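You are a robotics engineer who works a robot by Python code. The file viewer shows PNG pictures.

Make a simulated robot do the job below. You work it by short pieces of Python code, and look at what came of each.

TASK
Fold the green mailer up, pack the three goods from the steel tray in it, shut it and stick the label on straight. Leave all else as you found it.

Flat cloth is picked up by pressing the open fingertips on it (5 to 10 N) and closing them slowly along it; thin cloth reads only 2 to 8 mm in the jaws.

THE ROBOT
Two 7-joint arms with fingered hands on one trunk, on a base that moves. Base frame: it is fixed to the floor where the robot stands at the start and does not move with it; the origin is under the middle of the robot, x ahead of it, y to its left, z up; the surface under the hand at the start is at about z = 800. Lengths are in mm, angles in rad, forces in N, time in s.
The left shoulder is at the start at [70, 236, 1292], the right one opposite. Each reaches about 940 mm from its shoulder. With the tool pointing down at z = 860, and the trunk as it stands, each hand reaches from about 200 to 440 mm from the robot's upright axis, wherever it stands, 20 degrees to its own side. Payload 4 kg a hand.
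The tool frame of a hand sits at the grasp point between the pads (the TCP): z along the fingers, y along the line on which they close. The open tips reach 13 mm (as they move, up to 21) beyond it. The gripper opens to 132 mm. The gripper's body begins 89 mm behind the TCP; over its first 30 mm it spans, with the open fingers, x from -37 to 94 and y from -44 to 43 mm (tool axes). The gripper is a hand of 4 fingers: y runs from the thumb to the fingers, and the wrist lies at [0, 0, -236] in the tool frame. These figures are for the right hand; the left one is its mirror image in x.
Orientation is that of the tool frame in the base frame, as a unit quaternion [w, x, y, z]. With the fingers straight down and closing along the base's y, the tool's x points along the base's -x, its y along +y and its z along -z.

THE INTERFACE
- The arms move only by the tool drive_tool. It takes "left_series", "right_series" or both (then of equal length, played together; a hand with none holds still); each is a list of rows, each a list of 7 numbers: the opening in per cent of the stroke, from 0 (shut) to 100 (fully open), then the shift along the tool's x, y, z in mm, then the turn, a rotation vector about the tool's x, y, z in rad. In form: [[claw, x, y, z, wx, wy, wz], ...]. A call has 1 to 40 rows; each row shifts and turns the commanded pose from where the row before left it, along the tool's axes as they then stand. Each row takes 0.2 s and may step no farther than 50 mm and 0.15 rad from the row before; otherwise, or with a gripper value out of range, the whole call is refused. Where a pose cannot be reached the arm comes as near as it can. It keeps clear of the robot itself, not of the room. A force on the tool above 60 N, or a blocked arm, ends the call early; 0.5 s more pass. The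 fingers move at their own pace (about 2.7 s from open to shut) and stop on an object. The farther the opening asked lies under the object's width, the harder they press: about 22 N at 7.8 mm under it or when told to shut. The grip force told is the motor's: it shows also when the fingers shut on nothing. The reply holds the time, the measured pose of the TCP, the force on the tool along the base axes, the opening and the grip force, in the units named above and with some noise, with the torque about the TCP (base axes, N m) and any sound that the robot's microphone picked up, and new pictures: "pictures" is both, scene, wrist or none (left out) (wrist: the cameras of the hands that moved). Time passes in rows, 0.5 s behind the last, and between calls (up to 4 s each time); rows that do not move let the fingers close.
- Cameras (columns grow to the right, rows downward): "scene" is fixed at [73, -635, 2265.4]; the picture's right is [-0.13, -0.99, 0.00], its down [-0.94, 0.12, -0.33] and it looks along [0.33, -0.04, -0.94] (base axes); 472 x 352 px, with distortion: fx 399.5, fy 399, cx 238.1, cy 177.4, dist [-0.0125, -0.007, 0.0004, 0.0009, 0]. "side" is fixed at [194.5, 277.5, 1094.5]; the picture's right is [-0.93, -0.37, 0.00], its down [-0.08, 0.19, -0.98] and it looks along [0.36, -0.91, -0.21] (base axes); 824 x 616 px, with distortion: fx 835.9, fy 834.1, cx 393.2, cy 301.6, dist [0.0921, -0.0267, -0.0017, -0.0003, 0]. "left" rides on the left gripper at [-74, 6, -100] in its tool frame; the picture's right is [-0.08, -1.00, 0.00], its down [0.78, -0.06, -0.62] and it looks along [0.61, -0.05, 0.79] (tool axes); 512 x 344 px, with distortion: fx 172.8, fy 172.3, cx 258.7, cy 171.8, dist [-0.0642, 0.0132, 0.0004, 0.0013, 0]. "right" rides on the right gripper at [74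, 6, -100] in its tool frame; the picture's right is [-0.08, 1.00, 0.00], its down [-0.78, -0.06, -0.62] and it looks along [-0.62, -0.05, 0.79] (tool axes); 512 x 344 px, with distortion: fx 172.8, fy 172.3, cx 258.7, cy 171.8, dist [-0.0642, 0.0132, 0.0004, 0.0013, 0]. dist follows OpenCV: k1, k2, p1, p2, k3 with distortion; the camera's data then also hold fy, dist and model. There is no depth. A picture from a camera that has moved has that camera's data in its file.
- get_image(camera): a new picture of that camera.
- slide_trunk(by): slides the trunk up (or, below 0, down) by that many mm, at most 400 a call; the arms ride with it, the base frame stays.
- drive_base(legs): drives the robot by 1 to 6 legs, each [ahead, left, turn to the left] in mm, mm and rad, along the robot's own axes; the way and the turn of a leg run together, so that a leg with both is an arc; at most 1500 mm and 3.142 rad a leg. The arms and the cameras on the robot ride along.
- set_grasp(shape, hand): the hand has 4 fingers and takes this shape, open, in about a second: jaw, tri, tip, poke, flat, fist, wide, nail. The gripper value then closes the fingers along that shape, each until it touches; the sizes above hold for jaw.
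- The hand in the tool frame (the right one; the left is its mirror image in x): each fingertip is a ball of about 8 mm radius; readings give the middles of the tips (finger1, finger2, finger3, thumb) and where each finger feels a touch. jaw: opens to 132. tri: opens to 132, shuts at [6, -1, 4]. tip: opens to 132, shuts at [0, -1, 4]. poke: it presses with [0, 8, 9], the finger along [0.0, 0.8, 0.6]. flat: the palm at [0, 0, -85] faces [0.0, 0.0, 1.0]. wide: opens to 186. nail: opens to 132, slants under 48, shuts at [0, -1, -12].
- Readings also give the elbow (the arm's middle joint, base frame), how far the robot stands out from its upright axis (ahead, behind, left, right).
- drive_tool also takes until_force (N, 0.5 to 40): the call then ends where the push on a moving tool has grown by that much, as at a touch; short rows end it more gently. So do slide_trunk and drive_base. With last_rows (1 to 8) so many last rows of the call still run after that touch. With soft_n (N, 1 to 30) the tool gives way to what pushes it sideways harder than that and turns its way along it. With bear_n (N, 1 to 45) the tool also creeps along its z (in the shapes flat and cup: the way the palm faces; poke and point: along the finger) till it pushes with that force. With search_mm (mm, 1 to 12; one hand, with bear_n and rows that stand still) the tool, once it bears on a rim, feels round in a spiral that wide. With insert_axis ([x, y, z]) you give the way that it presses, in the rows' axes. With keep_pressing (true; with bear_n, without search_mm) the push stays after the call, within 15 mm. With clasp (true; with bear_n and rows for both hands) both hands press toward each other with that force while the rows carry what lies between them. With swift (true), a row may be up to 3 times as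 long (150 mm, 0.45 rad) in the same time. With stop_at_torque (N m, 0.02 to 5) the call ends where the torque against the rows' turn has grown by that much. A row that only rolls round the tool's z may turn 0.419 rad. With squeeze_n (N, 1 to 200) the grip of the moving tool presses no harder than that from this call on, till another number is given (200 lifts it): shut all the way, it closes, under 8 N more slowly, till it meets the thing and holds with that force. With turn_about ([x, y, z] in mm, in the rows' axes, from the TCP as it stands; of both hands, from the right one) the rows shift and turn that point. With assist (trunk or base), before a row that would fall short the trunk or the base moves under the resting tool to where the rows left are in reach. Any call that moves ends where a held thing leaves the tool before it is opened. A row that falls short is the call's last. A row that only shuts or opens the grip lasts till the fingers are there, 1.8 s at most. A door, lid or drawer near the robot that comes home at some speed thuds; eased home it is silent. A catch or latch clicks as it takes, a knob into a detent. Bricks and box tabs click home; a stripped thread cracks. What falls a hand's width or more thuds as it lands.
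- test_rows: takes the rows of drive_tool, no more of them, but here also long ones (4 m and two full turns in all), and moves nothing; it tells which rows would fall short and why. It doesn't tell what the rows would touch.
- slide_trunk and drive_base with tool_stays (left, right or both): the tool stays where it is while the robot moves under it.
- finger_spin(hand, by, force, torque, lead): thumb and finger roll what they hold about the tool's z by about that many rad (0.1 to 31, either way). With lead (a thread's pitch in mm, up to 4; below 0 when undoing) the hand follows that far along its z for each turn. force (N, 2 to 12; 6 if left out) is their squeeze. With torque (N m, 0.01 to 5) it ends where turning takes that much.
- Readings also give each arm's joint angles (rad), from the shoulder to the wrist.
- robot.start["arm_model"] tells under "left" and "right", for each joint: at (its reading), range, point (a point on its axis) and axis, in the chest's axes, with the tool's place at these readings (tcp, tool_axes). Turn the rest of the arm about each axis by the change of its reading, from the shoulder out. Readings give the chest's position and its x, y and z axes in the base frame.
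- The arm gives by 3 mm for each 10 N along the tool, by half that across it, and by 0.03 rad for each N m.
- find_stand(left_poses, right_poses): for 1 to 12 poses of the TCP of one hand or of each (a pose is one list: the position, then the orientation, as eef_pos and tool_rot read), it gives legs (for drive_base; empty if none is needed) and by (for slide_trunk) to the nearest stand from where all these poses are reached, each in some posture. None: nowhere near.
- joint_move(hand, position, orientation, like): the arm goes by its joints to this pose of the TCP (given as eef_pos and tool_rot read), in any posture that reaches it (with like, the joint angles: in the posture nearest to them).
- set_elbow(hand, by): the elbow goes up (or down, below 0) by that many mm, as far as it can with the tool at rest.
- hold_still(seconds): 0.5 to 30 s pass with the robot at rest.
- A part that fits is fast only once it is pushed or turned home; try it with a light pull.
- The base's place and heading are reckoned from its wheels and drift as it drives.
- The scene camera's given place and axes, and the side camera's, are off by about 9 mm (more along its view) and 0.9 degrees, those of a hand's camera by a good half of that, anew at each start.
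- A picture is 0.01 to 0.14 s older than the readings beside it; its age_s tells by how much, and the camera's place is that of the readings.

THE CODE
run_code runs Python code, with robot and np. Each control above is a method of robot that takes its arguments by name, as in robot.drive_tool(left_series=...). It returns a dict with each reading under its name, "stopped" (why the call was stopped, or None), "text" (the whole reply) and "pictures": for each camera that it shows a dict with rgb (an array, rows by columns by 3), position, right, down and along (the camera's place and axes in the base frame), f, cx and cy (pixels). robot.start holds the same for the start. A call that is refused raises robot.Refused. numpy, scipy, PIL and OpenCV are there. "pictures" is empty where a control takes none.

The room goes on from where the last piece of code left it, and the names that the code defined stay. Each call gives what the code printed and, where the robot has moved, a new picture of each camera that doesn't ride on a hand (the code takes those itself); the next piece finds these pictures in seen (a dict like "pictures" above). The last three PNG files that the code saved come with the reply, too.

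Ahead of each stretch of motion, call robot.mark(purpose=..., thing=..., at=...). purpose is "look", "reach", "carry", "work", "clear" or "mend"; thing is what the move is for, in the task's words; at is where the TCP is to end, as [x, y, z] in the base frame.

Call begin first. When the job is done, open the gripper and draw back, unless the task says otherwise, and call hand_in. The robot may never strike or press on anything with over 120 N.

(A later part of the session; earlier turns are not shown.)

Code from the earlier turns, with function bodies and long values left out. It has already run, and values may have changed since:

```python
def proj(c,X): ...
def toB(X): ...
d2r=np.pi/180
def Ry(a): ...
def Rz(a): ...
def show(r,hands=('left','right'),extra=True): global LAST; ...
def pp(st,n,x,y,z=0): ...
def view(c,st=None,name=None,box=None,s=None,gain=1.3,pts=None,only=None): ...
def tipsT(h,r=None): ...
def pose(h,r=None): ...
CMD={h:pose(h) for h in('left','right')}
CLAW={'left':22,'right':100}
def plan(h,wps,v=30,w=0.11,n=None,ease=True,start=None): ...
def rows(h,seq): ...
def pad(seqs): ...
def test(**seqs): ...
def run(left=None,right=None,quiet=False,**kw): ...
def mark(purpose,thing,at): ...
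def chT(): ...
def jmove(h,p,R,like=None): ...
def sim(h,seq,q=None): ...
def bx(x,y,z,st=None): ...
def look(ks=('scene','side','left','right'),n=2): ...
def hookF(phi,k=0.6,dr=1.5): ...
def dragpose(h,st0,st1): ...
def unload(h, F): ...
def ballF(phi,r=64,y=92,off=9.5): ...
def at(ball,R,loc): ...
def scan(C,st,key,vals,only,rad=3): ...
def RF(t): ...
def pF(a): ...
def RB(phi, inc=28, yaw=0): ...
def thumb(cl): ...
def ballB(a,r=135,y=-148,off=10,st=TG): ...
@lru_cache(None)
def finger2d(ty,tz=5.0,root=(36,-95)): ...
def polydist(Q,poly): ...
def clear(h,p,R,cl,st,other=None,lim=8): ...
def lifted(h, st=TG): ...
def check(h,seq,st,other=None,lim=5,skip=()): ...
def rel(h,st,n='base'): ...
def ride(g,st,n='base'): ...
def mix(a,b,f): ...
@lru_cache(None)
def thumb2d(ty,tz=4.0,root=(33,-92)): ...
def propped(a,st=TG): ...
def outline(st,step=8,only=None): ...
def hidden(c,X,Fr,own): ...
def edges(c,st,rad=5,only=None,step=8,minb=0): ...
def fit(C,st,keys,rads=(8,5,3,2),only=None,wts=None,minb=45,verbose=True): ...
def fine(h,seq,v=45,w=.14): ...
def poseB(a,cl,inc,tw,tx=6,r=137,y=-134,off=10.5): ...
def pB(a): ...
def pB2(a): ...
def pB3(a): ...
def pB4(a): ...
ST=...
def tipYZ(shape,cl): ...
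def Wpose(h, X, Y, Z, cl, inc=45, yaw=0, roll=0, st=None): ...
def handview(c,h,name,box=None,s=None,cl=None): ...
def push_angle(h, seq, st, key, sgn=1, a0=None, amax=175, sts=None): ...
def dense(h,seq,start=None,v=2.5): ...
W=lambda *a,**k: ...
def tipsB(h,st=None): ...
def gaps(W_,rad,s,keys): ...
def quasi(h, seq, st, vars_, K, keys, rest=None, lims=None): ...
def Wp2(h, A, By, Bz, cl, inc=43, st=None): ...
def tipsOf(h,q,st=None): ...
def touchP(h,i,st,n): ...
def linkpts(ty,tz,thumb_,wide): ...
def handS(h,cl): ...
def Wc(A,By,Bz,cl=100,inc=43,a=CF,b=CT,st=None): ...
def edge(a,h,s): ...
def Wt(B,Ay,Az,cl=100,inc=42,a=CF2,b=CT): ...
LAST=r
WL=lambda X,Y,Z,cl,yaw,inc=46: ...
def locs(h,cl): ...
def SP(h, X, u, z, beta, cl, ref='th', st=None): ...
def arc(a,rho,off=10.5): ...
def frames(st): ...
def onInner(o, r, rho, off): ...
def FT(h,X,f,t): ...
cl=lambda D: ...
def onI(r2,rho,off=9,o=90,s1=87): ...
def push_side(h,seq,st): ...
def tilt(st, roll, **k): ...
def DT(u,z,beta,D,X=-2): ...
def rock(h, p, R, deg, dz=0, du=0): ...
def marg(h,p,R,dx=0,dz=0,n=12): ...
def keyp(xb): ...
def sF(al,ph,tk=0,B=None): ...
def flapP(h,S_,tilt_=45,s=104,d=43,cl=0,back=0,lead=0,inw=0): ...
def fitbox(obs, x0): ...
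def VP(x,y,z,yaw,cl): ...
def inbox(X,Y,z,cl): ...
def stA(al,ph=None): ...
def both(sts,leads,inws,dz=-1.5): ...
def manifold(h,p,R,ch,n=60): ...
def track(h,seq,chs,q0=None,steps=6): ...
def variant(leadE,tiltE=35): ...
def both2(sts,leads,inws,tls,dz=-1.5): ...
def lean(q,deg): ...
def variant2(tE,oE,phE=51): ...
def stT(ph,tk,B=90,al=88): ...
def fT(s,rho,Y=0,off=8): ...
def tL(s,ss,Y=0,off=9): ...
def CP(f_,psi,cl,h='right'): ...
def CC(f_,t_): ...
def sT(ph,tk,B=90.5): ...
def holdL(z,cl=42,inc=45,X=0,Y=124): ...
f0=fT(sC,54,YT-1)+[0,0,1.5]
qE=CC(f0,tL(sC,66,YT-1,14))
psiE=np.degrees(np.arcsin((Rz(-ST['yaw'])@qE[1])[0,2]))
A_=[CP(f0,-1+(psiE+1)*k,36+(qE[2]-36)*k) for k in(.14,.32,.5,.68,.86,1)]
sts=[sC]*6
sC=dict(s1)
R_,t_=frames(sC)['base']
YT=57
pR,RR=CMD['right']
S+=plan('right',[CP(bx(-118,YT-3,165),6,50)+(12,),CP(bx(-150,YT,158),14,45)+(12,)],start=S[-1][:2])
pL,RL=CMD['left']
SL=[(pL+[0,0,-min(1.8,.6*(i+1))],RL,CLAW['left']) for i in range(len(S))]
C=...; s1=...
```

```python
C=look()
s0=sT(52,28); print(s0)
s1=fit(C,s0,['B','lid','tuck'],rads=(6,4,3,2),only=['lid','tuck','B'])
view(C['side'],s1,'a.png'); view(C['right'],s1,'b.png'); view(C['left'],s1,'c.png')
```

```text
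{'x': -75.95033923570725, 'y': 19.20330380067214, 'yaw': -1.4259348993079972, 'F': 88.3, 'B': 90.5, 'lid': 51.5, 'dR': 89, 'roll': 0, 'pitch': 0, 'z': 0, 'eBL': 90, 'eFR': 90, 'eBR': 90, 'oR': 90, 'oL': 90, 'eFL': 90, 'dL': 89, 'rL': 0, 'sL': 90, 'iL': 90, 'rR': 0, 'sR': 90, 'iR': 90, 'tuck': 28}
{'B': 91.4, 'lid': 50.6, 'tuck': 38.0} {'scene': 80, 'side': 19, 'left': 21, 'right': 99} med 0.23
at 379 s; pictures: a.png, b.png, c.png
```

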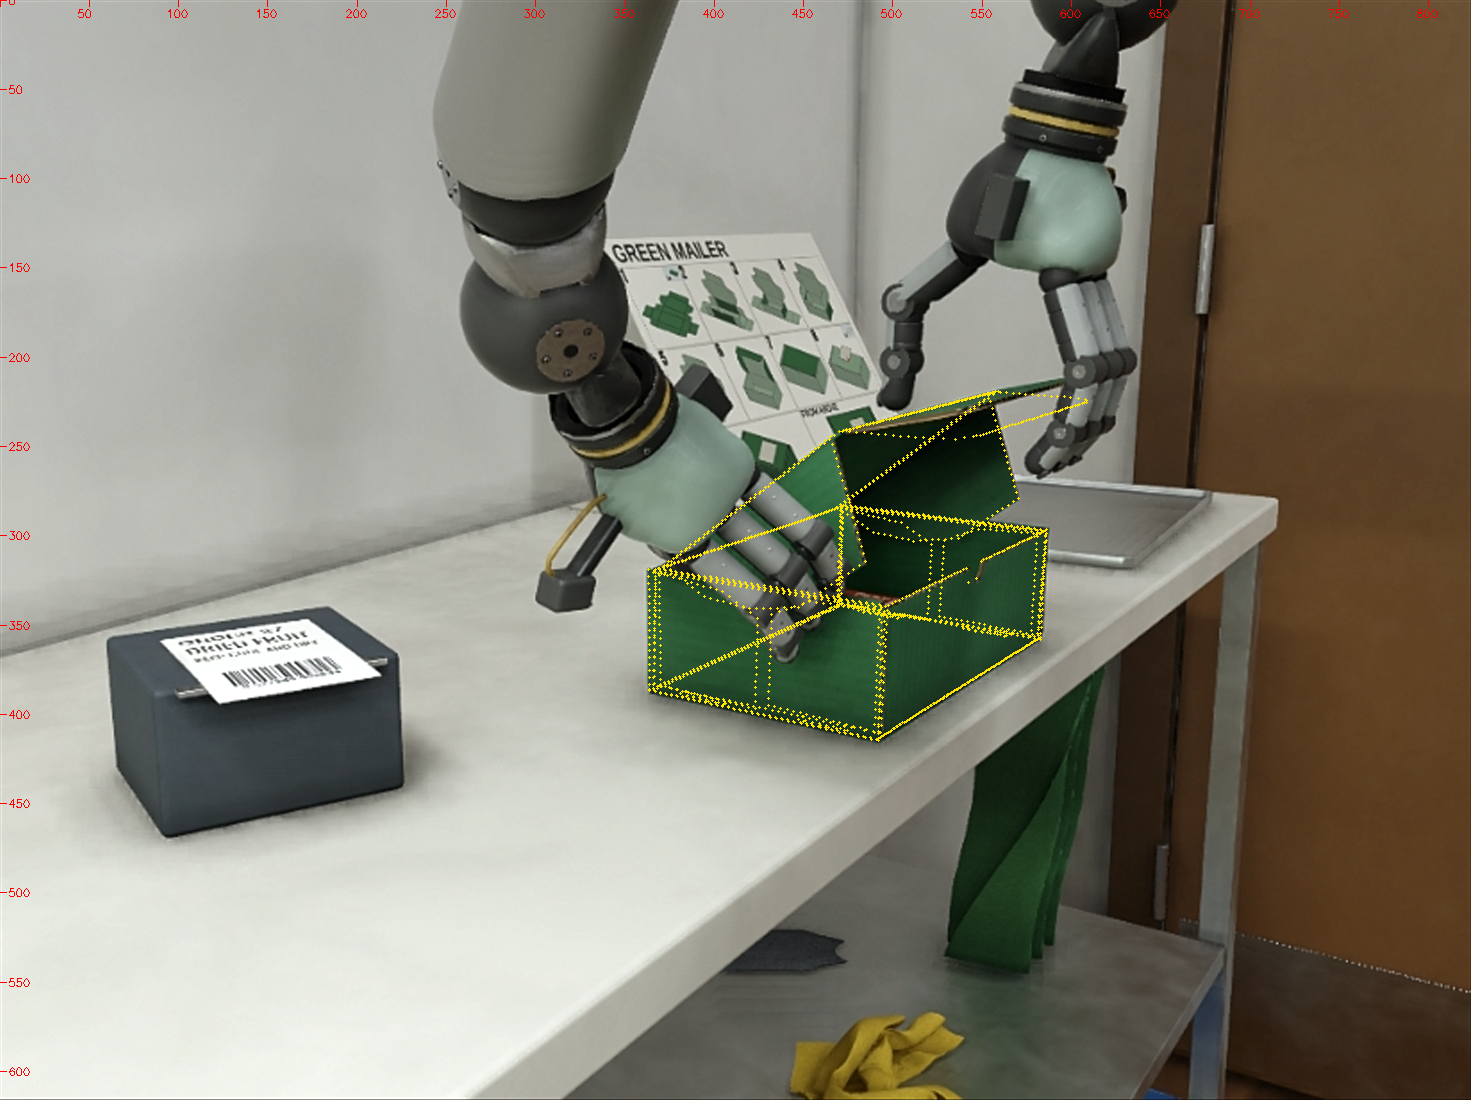

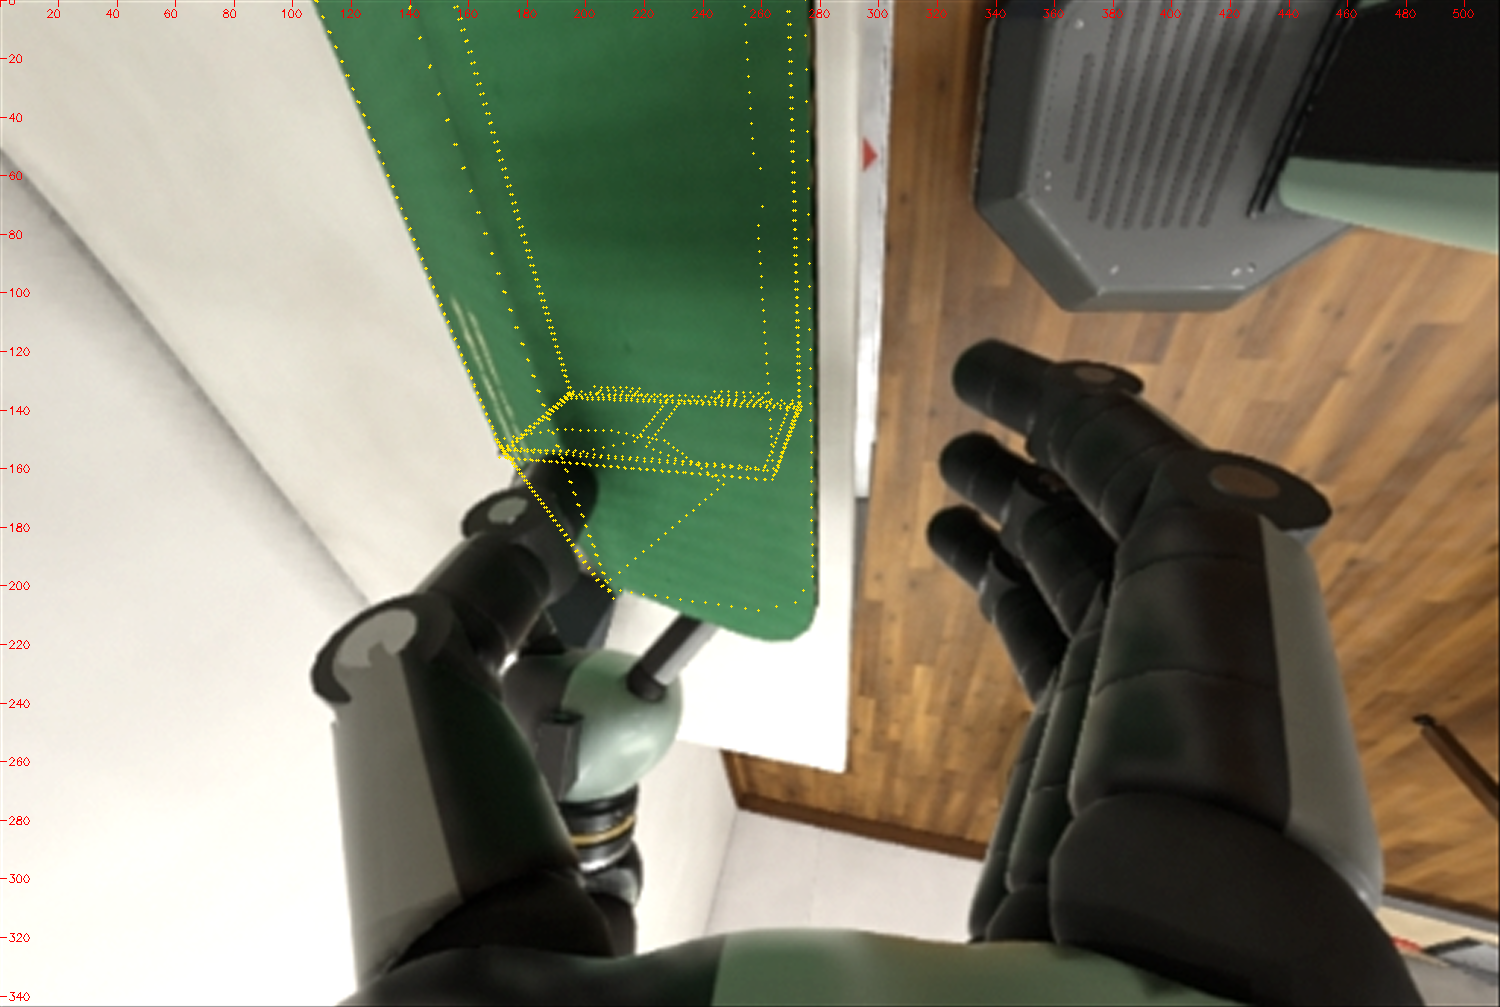

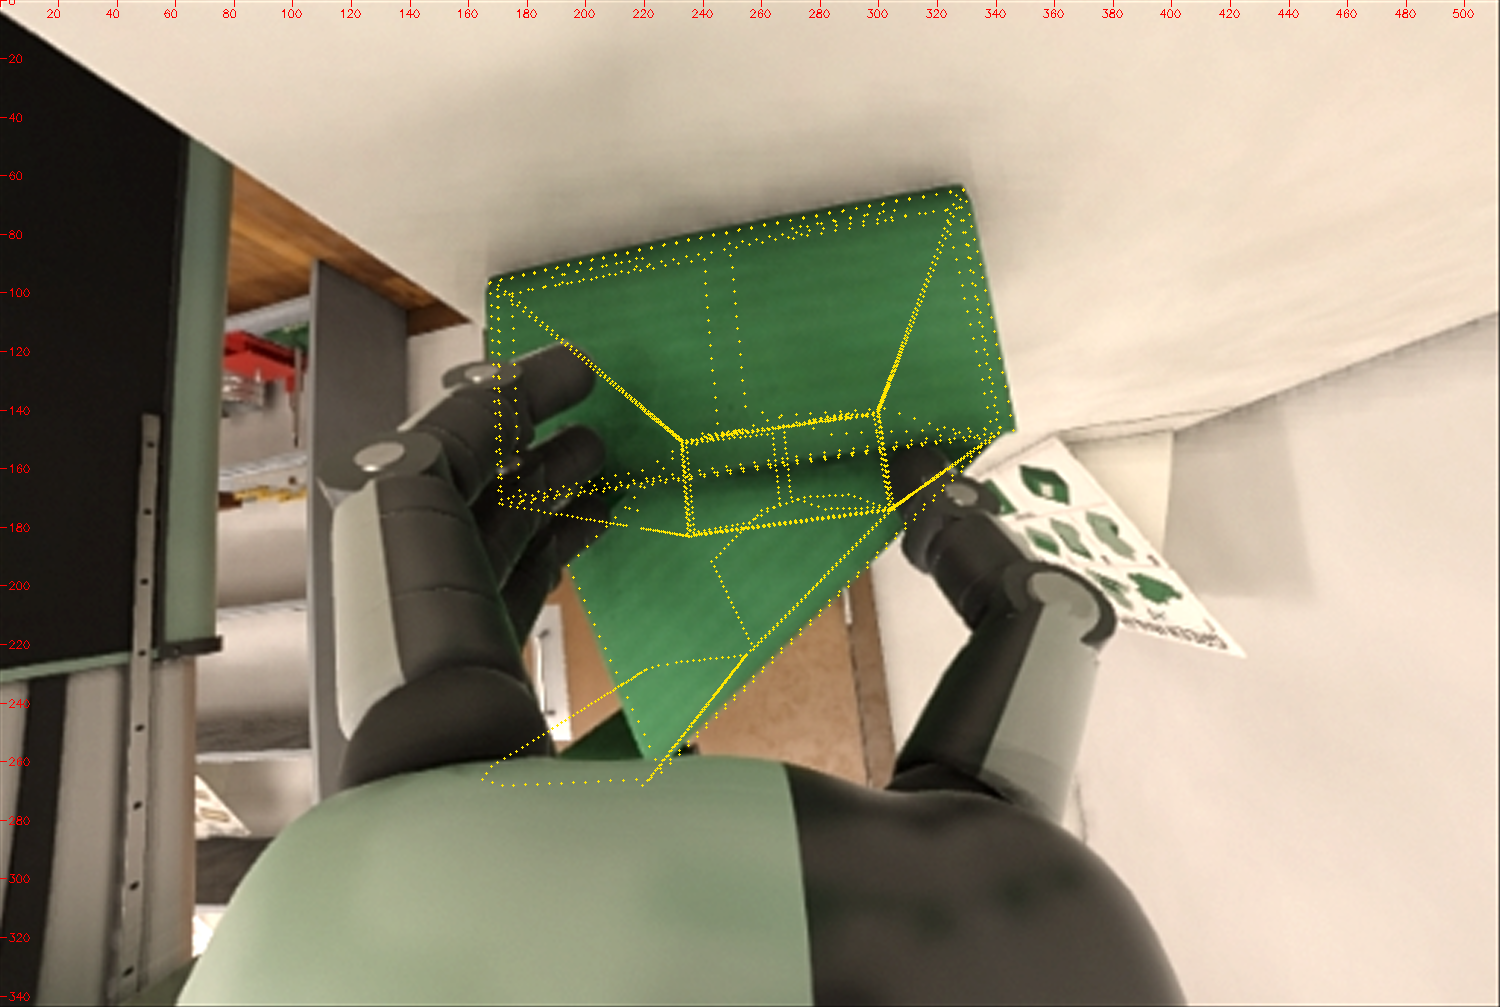

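```python
s1=dict(s1,tuck=27)
view(C['side'],s1,'a.png',box=(430,160,660,360),only=['lid','tuck','F','dL','dR']); view(C['right'],s1,'b.png',box=(90,0,400,260),only=['lid','tuck']); view(C['scene'],s1,'c.png',only=['lid','tuck'])
print(tipsB('right'),tipsB('left'))
print(LAST['text'])
```

```text
[[-149.9   31.5  158.6]
 [-150.8   54.4  158.3]
 [-150.4   78.4  158.5]
 [ -52.5   54.5  184.6]] [[-38.8 157.2  53.8]
 [-45.  141.4  68.7]
 [-51.3 126.   86.1]
 [ 48.6 125.9  86.9]]
time_s: 378.7
left_eef_pos: [481.2, -497.7, 885.2]
left_tool_rot: [-0.271, -0.485, 0.783, -0.278]
left_wrist_force: [-2.0, 4.0, 12.9]
left_ft_torque: [-0.14, 0.08, -0.15]
left_opening: 78.0
left_grip_force: 0.0
left_shape: wide
left_fingertips: [[-23.1, 46.6, 4.7], [-0.5, 47.3, 5.6], [23.6, 47.8, 4.5], [-0.2, -49.2, 3.7]]
left_touch: [-, -, [19.3, 49.9, 13.6], [-6.2, -55.1, 12.7]]
left_joint angles: [1.246, 0.888, -1.874, 1.58, -0.534, 0.436, -1.133]
left_elbow: [343.1, -122.2, 1271.2]
right_eef_pos: [362.1, -555.9, 979.4]
right_tool_rot: [0.077, -0.623, 0.773, -0.096]
right_wrist_force: [-0.1, 0.4, 0.7]
right_ft_torque: [-0.01, 0.0, -0.01]
right_opening: 82.3
right_grip_force: 0.1
right_shape: wide
right_fingertips: [[23.3, 49.3, 4.9], [0.4, 50.3, 4.9], [-23.6, 49.9, 4.8], [0.2, -51.5, 3.4]]
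right_joint angles: [1.785, -0.117, -1.991, 1.969, -1.204, -0.187, 0.524]
right_elbow: [337.1, -785.1, 1417.9]
left joints allow a turn about the tool's z of: [2.094, -4.538]
right joints allow a turn about the tool's z of: [2.443, -3.142]
trunk travel left (down, up): [-840.0, 100.0]
robot x, y, heading: [-36.5, -546.1, -0.181]
stands out: [578.0, 288.0, 567.0, 297.0]
chest position: [-30.7, -544.0, 1358.3]
chest axes: [[0.984, -0.1783, -0.0022], [0.1783, 0.984, -0.0017], [0.0025, 0.0013, 1.0]]
at 379 s; pictures: a.png, b.png, c.png
```

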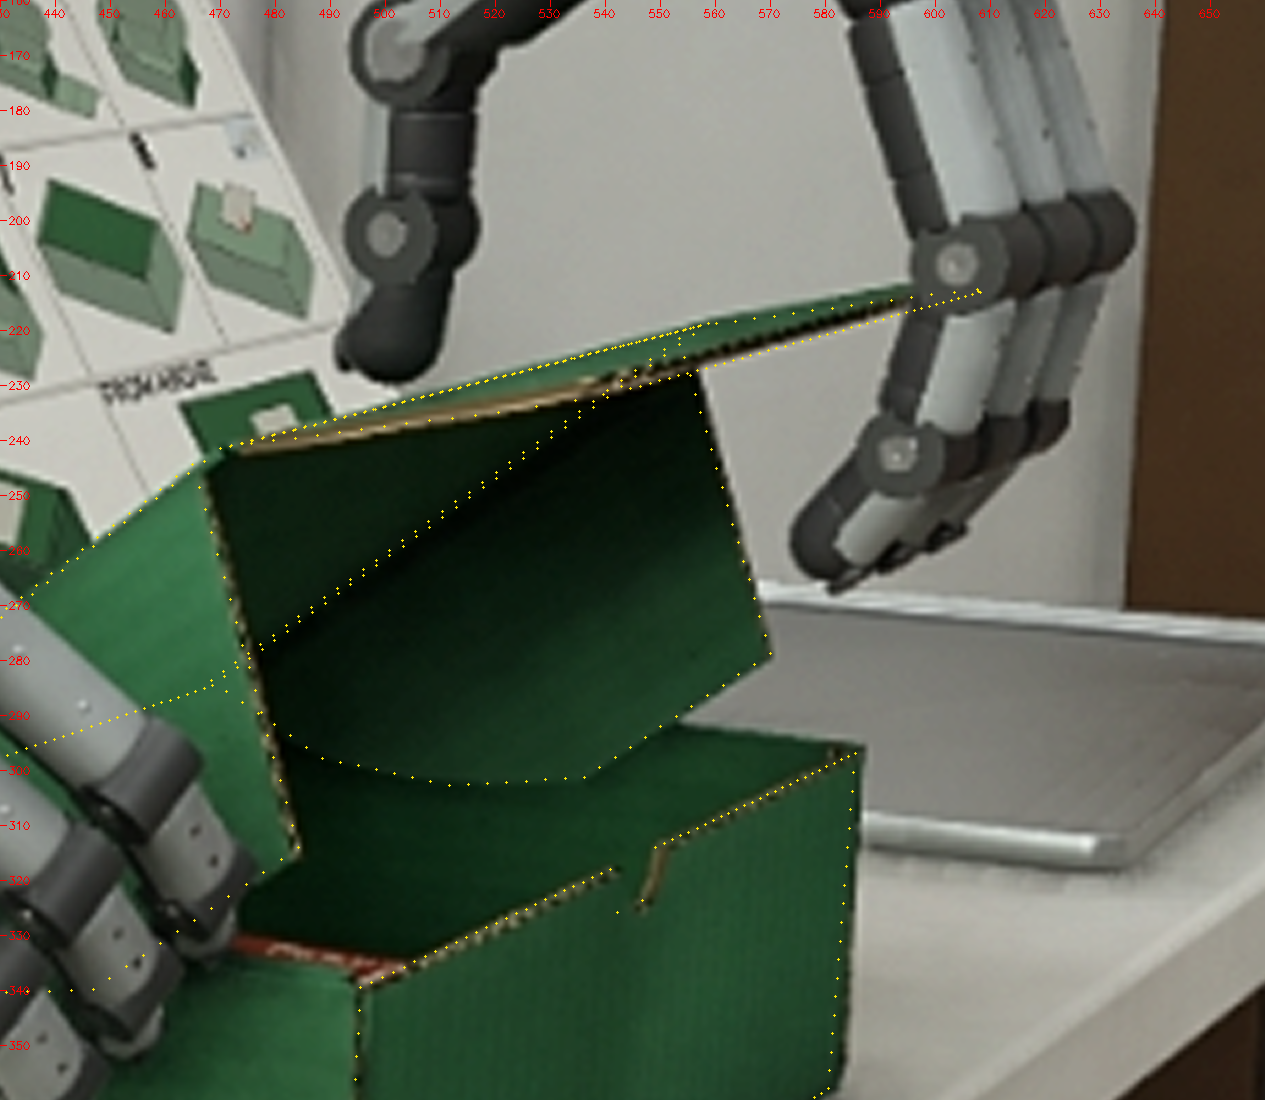

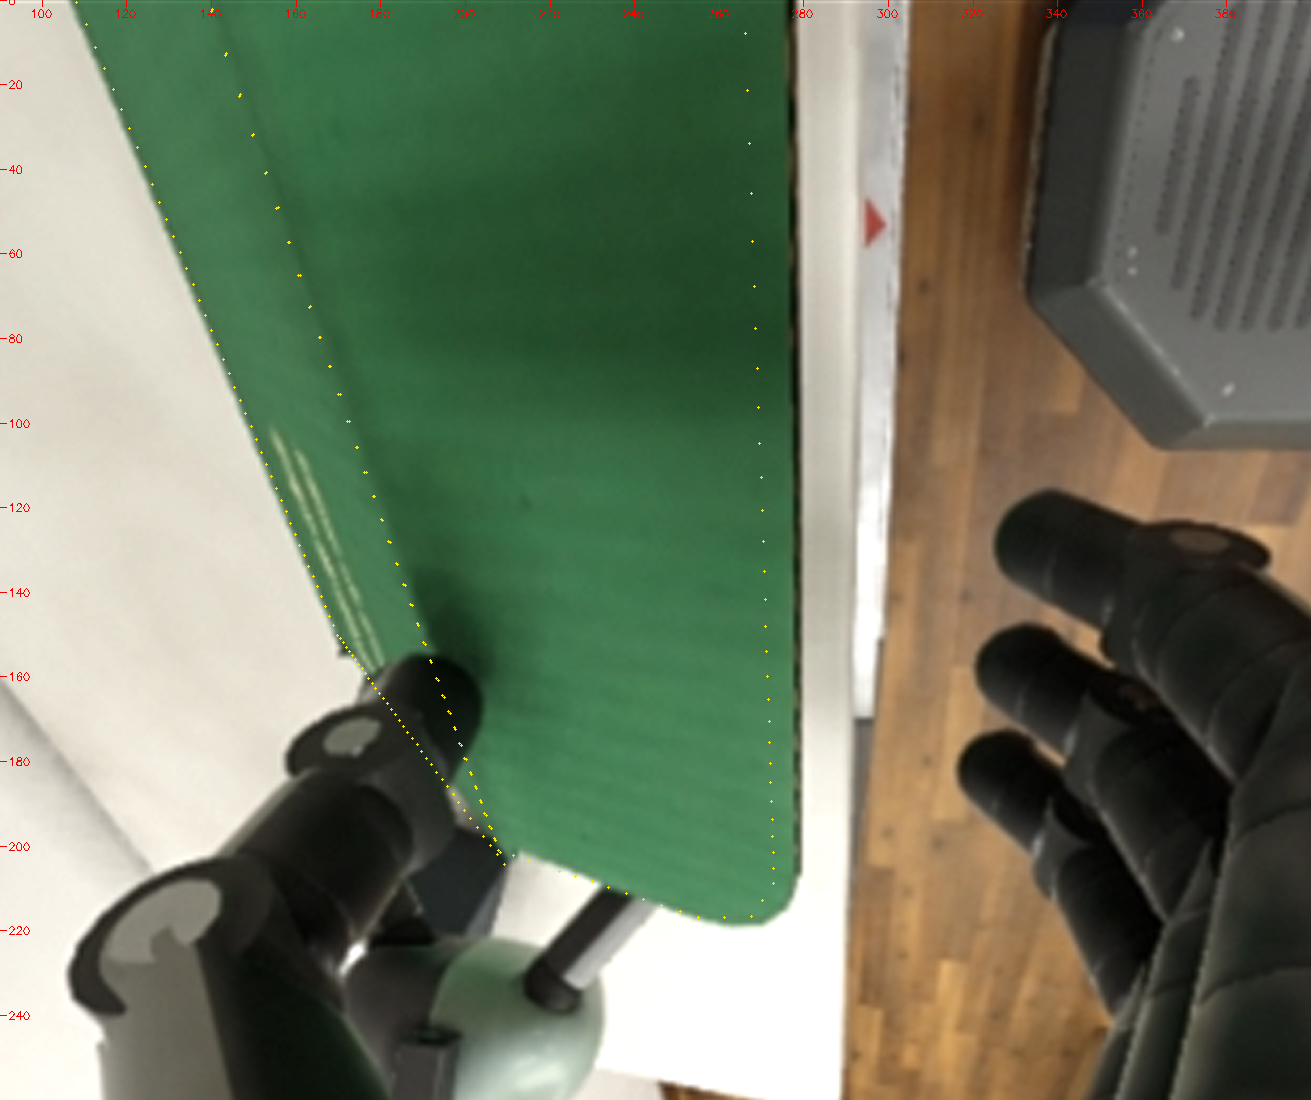

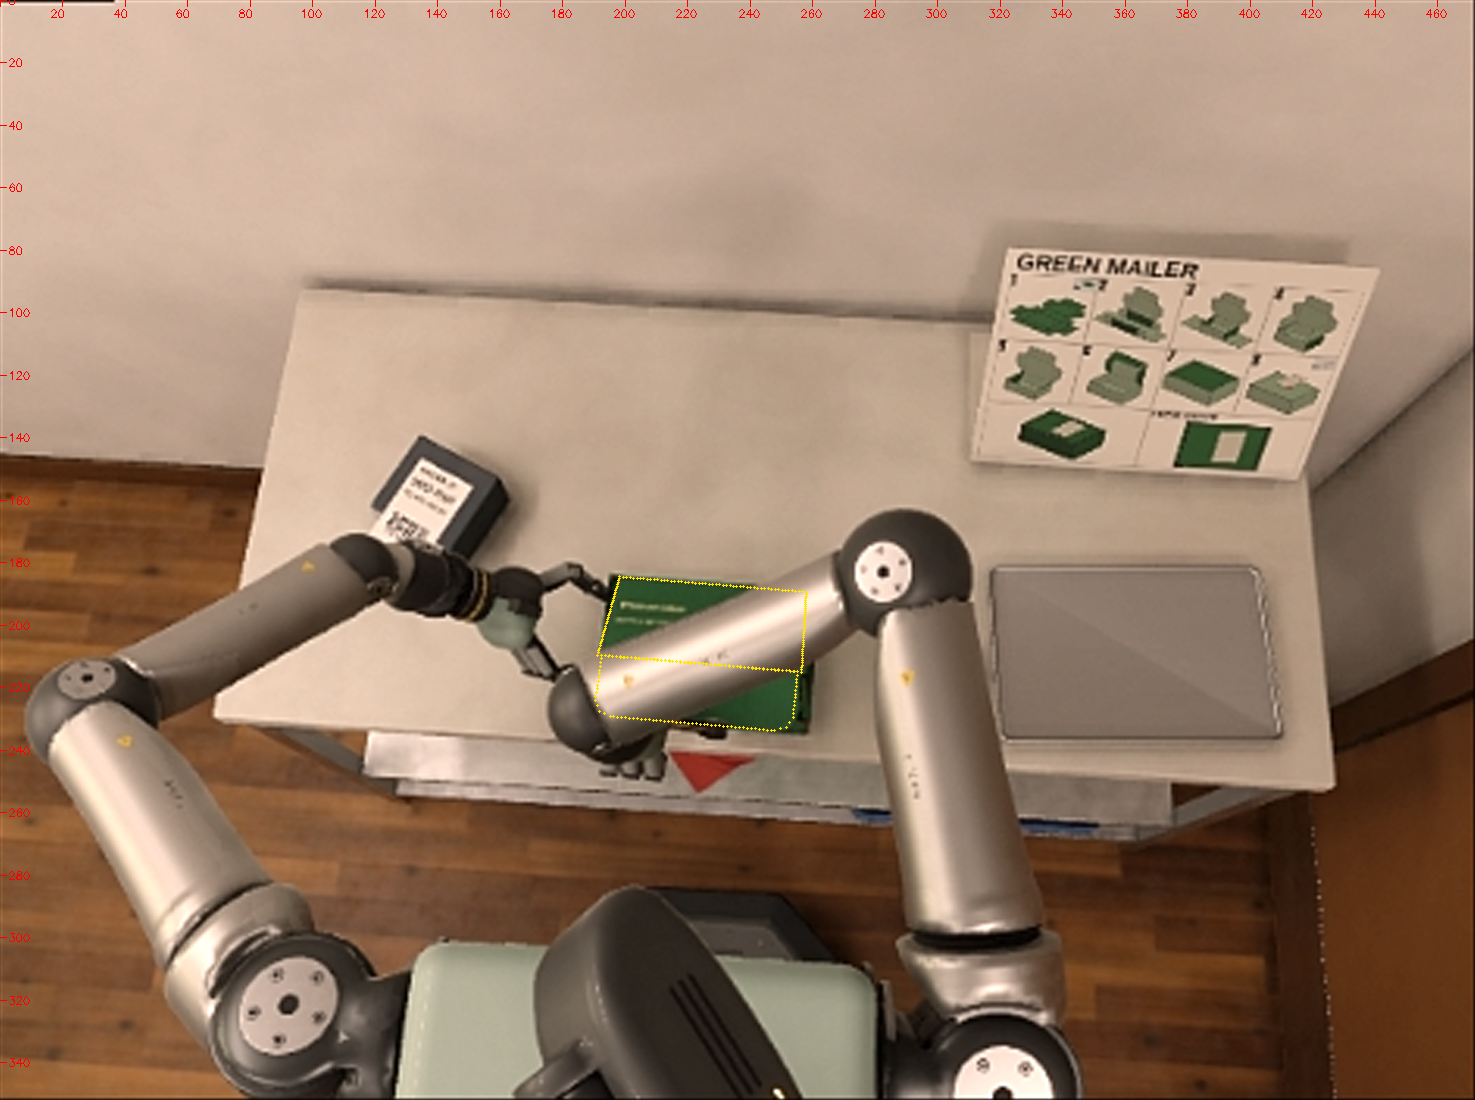

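```python
C=look(('side','right'),4)
tp=tipsT('right')
E=lambda s,Y,L=70,z=-2: pp(s,'tuck',309+L,Y,z)
pts=np.array([*tp]+[E(s1,Y) for Y in(-87,0,31,54,78,87)]+[E(s1,Y,70,0) for Y in(-87,0,31,54,78,87)])
print(proj(C['side'],pts).round(1))
view(C['side'],None,'a.png',box=(480,190,640,280),pts=pts,gain=1.8)
view(C['right'],None,'b.png',box=(150,80,400,250),pts=pts,gain=1.6)
Bx=lambda X:((np.array(X)-frames(ST)['base'][1])@frames(ST)['base'][0]).round(1)
print(Bx(pts)); print(Bx(toB(C['side']['position'])) if 'position' in C['side'] else C['side'].keys())
```

```text
[[601.2 251.5]
 [593.8 255. ]
 [584.2 258.2]
 [503.2 221.5]
 [607.9 211.3]
 [578.6 219.3]
 [567.  222.4]
 [558.  224.8]
 [548.1 227.5]
 [544.3 228.5]
 [608.1 213.1]
 [578.8 221.2]
 [567.3 224.3]
 [558.2 226.8]
 [548.4 229.5]
 [544.6 230.6]]
[[-149.9   31.5  158.6]
 [-150.8   54.4  158.3]
 [-150.4   78.4  158.5]
 [ -52.5   54.5  184.6]
 [-112.3  -87.   185.2]
 [-112.3    0.   185.2]
 [-112.3   31.   185.2]
 [-112.3   54.   185.2]
 [-112.3   78.   185.2]
 [-112.3   87.   185.2]
 [-112.7  -87.   183.2]
 [-112.7    0.   183.2]
 [-112.7   31.   183.2]
 [-112.7   54.   183.2]
 [-112.7   78.   183.2]
 [-112.7   87.   183.2]]
[-1240.7  1263.8  -511.4]
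at 379 s; pictures: a.png, b.png
```

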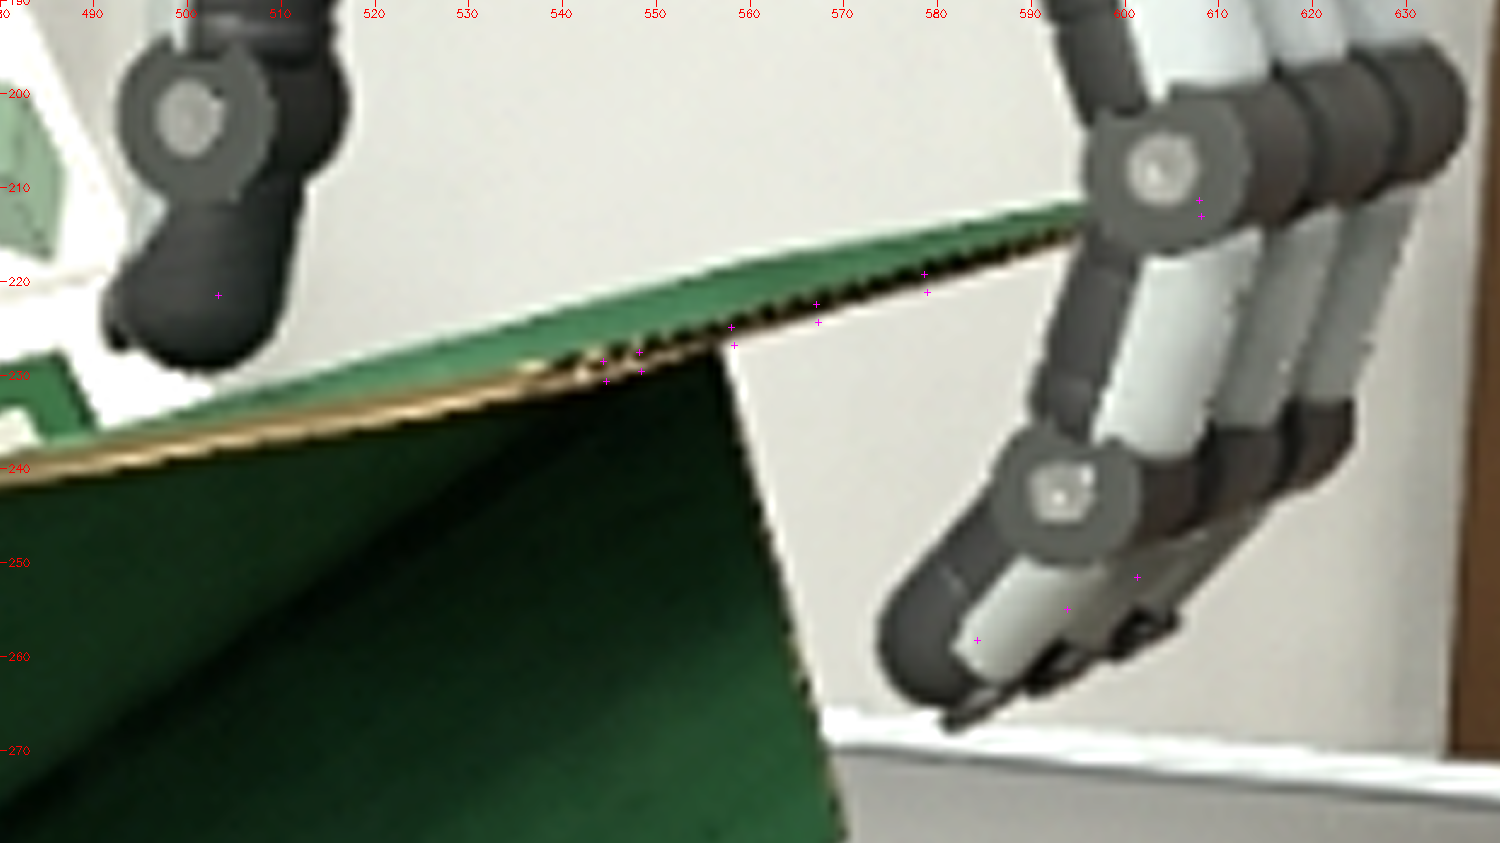

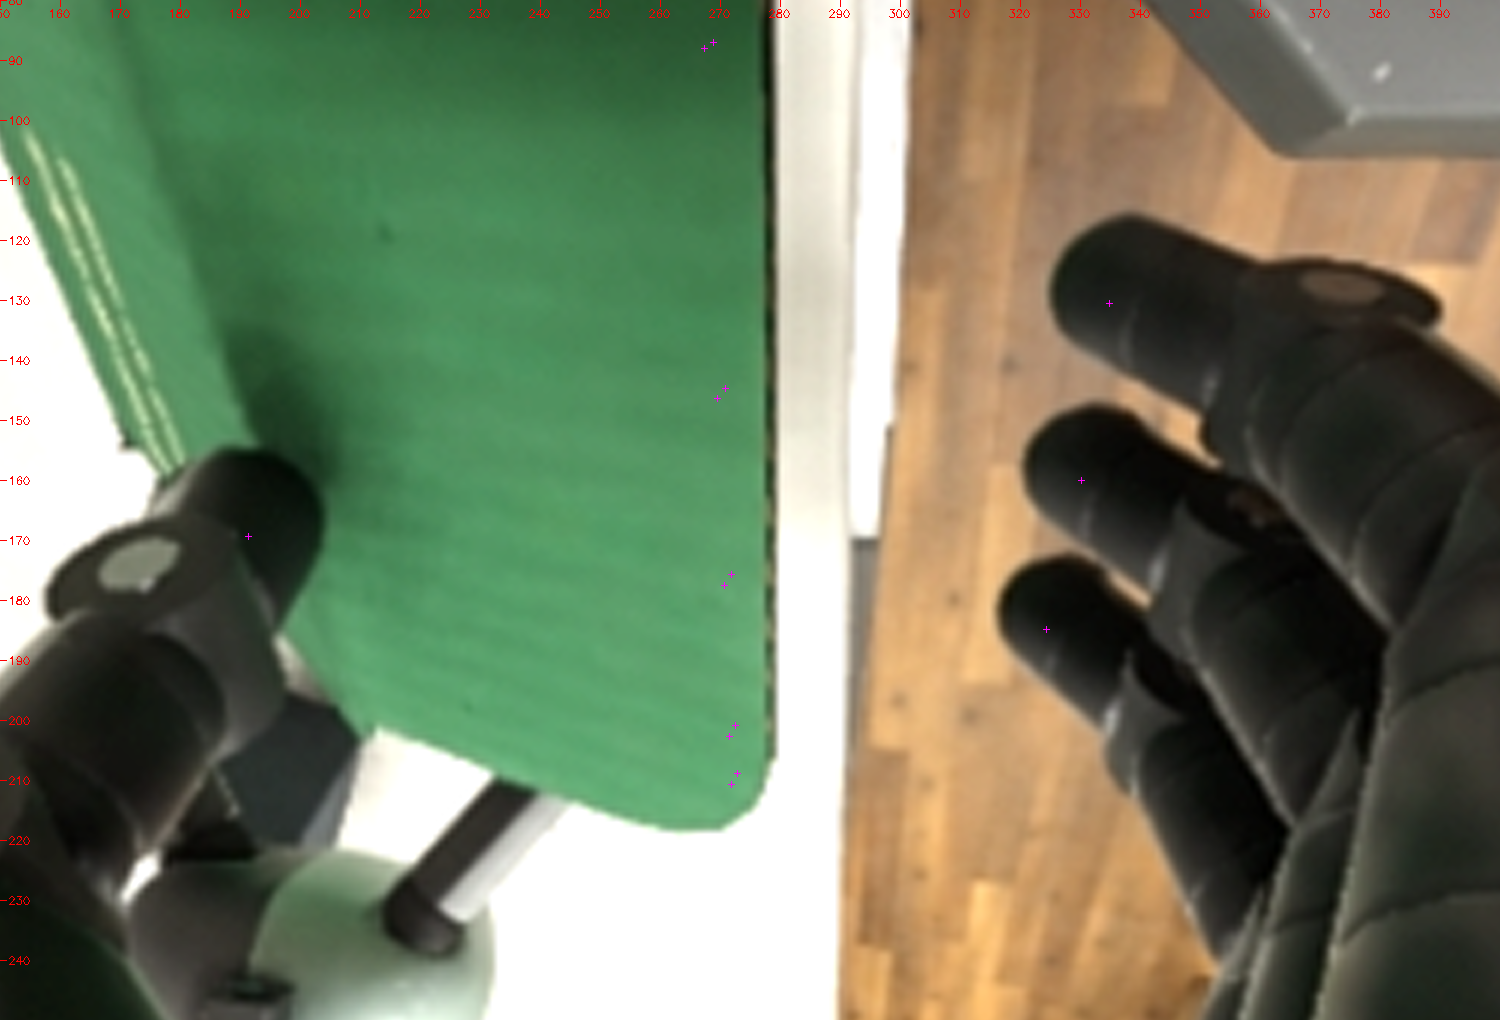

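```python
YT=57
w1=CP(bx(-142,YT,182),13,45); w2=CP(bx(-126,YT,191.5),12,45)
sq=plan('right',[w1,w2],v=12,w=.08)
s2=dict(s1,tuck=25.5)
check('right',sq,s2,other=(*CMD['left'],CLAW['left']),lim=8)
if test(right=sq):
    mark('reach','tuck flap of the mailer',w2[0]); r=run(right=sq)
    print(tipsB('right'))
    C=look(('side','right'),3); tp=tipsT('right')
    view(C['side'],None,'a.png',box=(480,160,640,260),pts=tp,gain=1.8)
    view(C['right'],None,'b.png',box=(150,80,400,250),pts=tp,gain=1.6)
```

```text
right clearances {'f1tip-tuck': (5.9, 4), 'f2tip-tuck': (5.9, 4), 'f3tip-tuck': (5.9, 4)}
5 rows: every row is in reach
t 380.2 stopped: None
right B [-154.3   76.5  205.7] z [ 0.21 -0.01 -0.98] y [-0.98  0.03 -0.21] F [-0.1  0.4  0.3] open 82.4 grip 0.0 q [1.833, -0.058, -1.939, 1.93, -1.213, -0.082, 0.429]
  > left_touch: [-, -, [19.5, 48.6, 13.9], [-5.3, -55.4, 13.0]]
   err right [-1.6 -1.6 -1.1] 0.006
[[-126.9   32.2  190.5]
 [-127.8   55.1  190.3]
 [-127.4   79.1  190.4]
 [ -28.7   55.   213.3]]
at 380 s; pictures: scene, side, a.png, b.png
```

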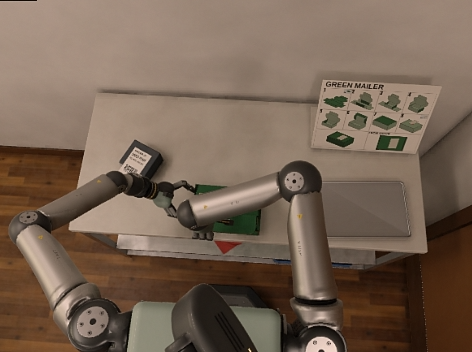

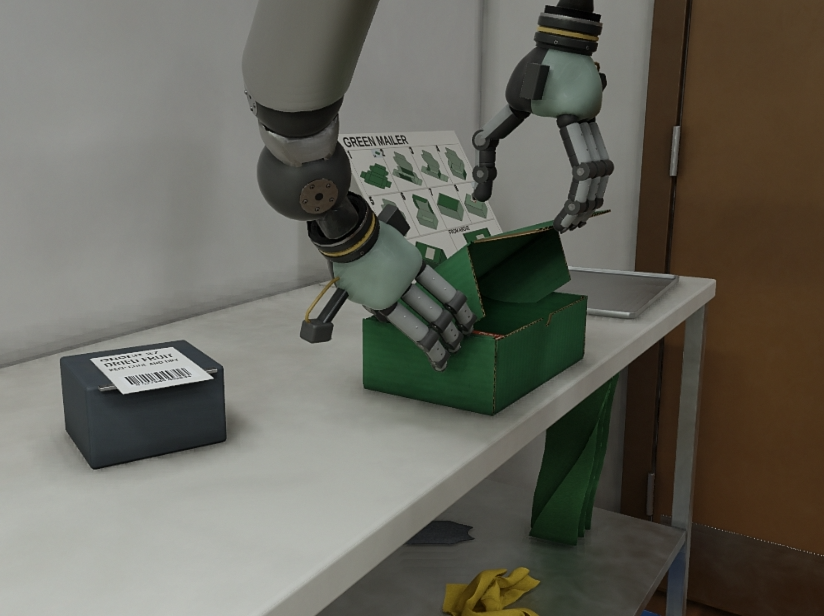

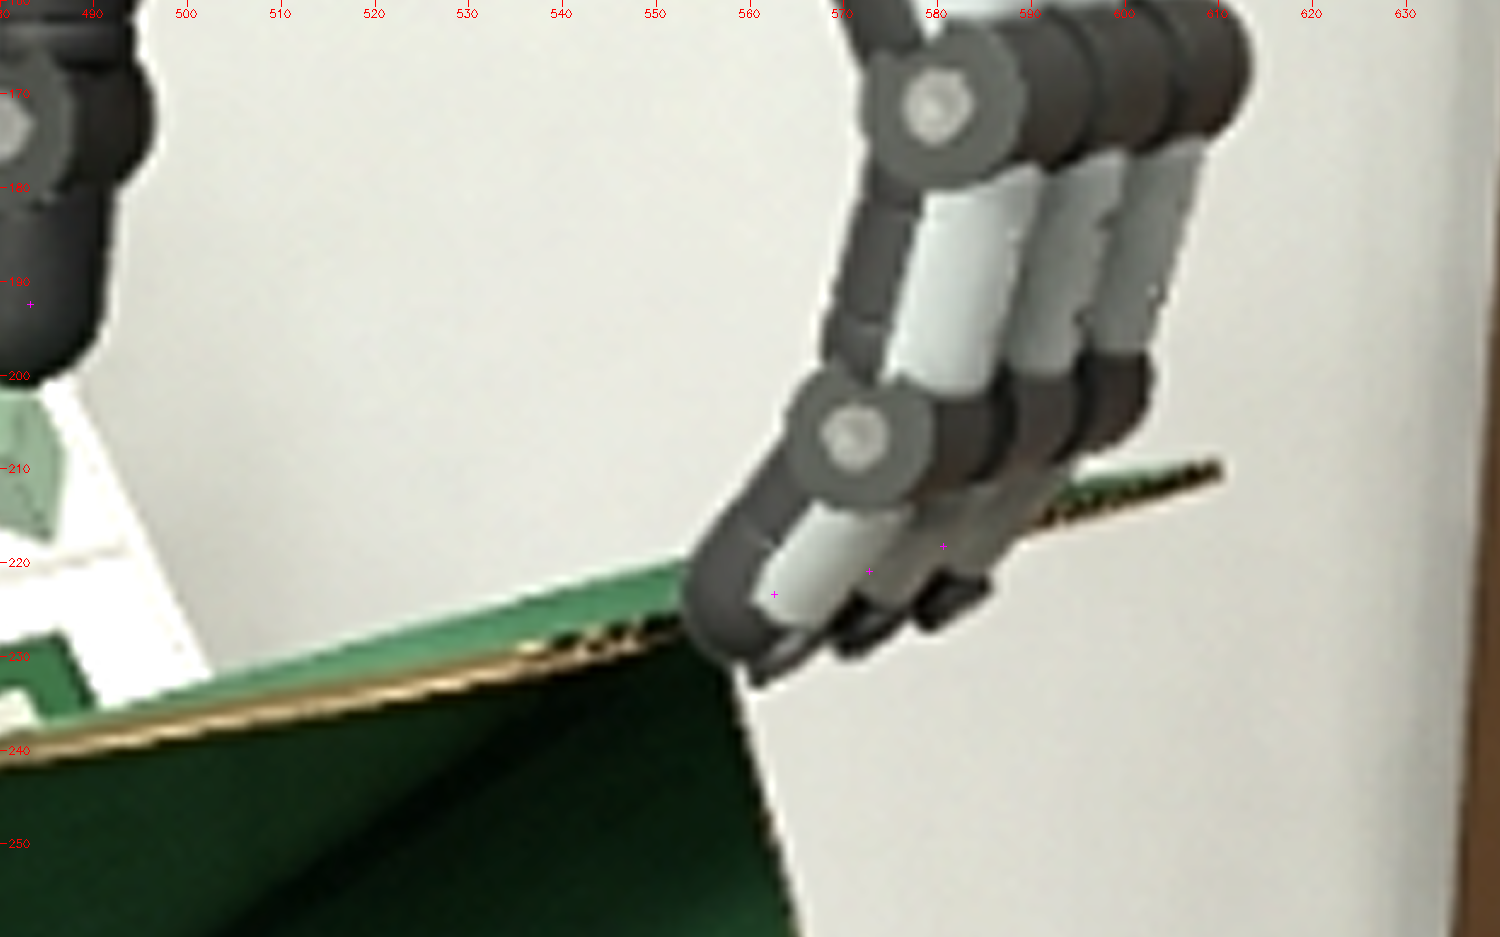

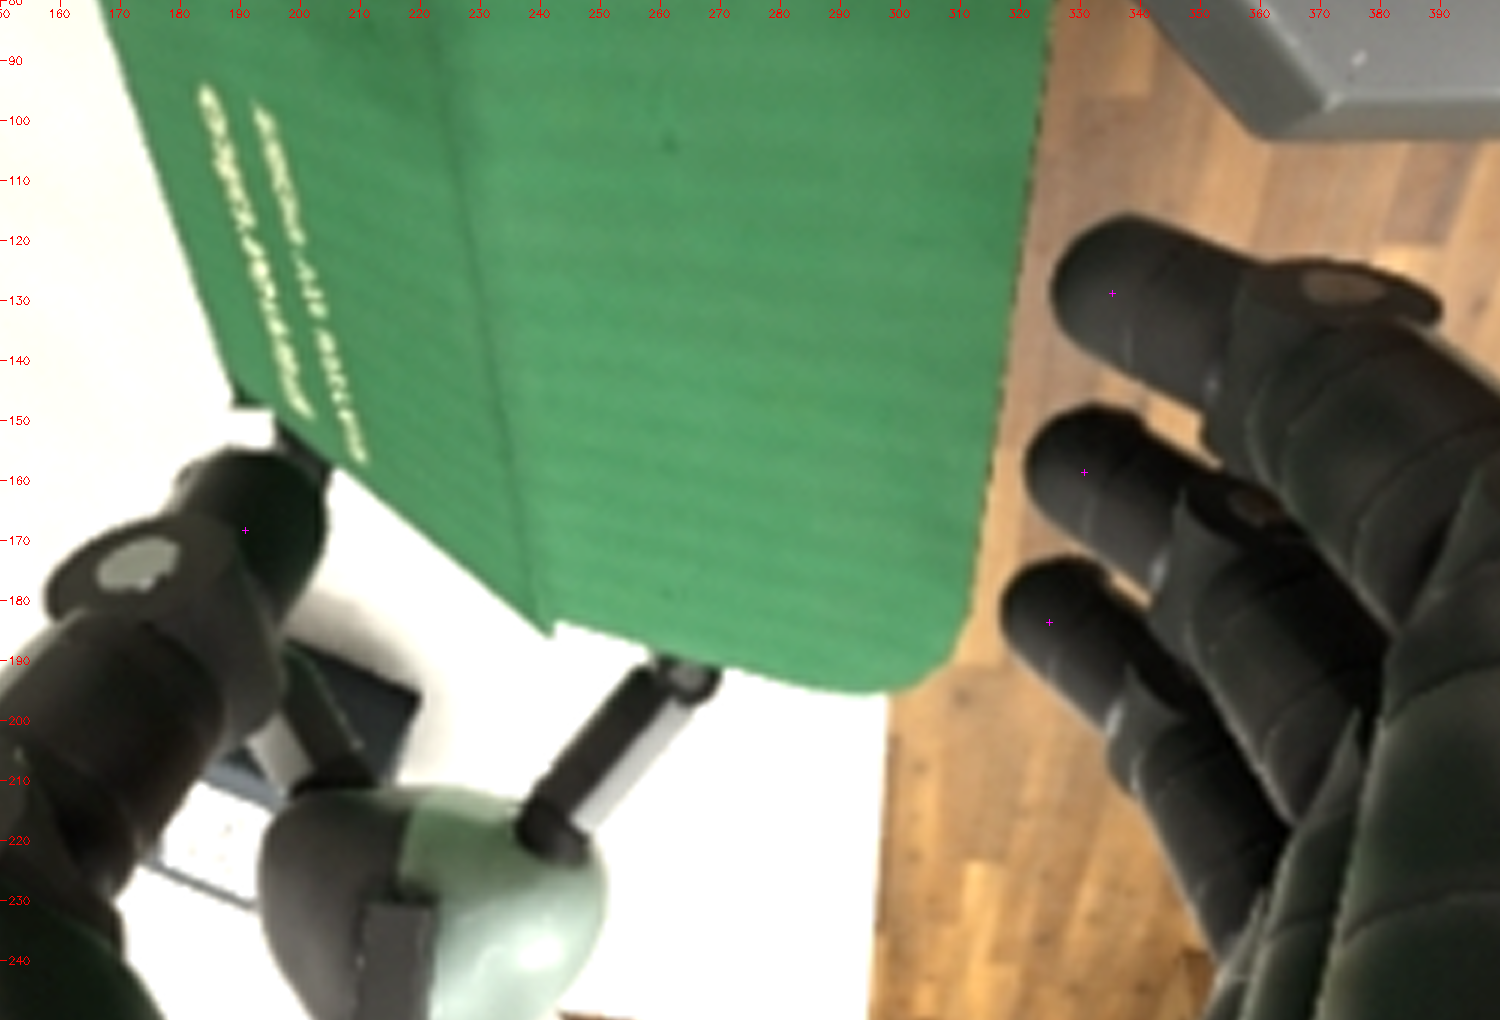

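```python
def eB(ph,tk,al=25,L=72,Y=YT,B=91):
    s=sT(ph,tk,B); e=pp(s,'tuck',309+L,Y,-2); return e+Rz(ST['yaw'])@np.array([-np.cos(al*d2r),0,np.sin(al*d2r)])*8
print(Bx(eB(52,25.5)))
path=[(52,25.5,12),(53,30,12),(54,36,12.5),(54.5,42,13),(55,48,13.5),(55,54,14),(55,60,14.5)]
sq=[CP(eB(a,b),c,45) for a,b,c in path]
print([Bx(eB(a,b))[[0,2]].tolist() for a,b,c in path])
check('right',sq,[sT(a,b,91) for a,b,c in path],other=(*CMD['left'],CLAW['left']),lim=8)
if test(right=sq):
    mark('work','tuck flap of the mailer',sq[-1][0]); r=run(right=sq)
    print(tipsB('right'))
    def alpha():
        tt=np.array(LAST['right_fingertips']); p,R=pose('right'); o=[]
        for i,t in enumerate(LAST['right_touch']):
            if isinstance(t,(list,tuple)) and len(t)==3:
                d=Rz(-ST['yaw'])@R@(np.array(t)-tt[i]); o.append((i,d.round(1).tolist(),round(float(np.degrees(np.arctan2(-d[2],d[0]))))))
        return o
    print(alpha())
    C=look(('side','right'),2); tp=tipsT('right')
    view(C['side'],sT(55,60,91),'a.png',box=(430,160,660,360),pts=tp,gain=1.8,only=['lid','tuck','F'])
```

```text
[-120.7   57.   190.6]
[[-120.7, 190.6], [-123.6, 181.7], [-125.9, 170.8], [-126.3, 161.6], [-125.8, 152.4], [-123.8, 145.1], [-121.1, 138.1]]
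right clearances {'f1tip-tuck': (1.1, 6), 'f2tip-tuck': (1.1, 6), 'f3tip-tuck': (1.1, 6), 'thtip-lid': (4.2, 6), 'f1d-tuck': (5.3, 6), 'f2d-tuck': (5.3, 6), 'f3d-tuck': (5.3, 6)}
7 rows: every row is in reach
t 382.0 stopped: None
right B [-149.6   77.1  156.6] z [ 0.25 -0.01 -0.97] y [-0.97  0.03 -0.25] F [-0.2  0.9  0.8] open 82.9 grip 0.0 q [1.742, -0.11, -2.046, 1.868, -1.155, -0.206, 0.419]
  > left_touch: [-, -, [19.4, 48.7, 14.1], [-5.3, -54.8, 13.5]]
  > right_touch: [-, -, -, [0.3, -44.4, 9.4]]
   err right [-1.1 -0.9  1.2] 0.003
[[-122.    33.1  139.8]
 [-122.6   55.7  139.3]
 [-122.1   79.7  139.4]
 [ -24.4   55.8  166.2]]
[(3, [-5.4, -0.1, -7.6], 125)]
at 382 s; pictures: scene, side, a.png
```

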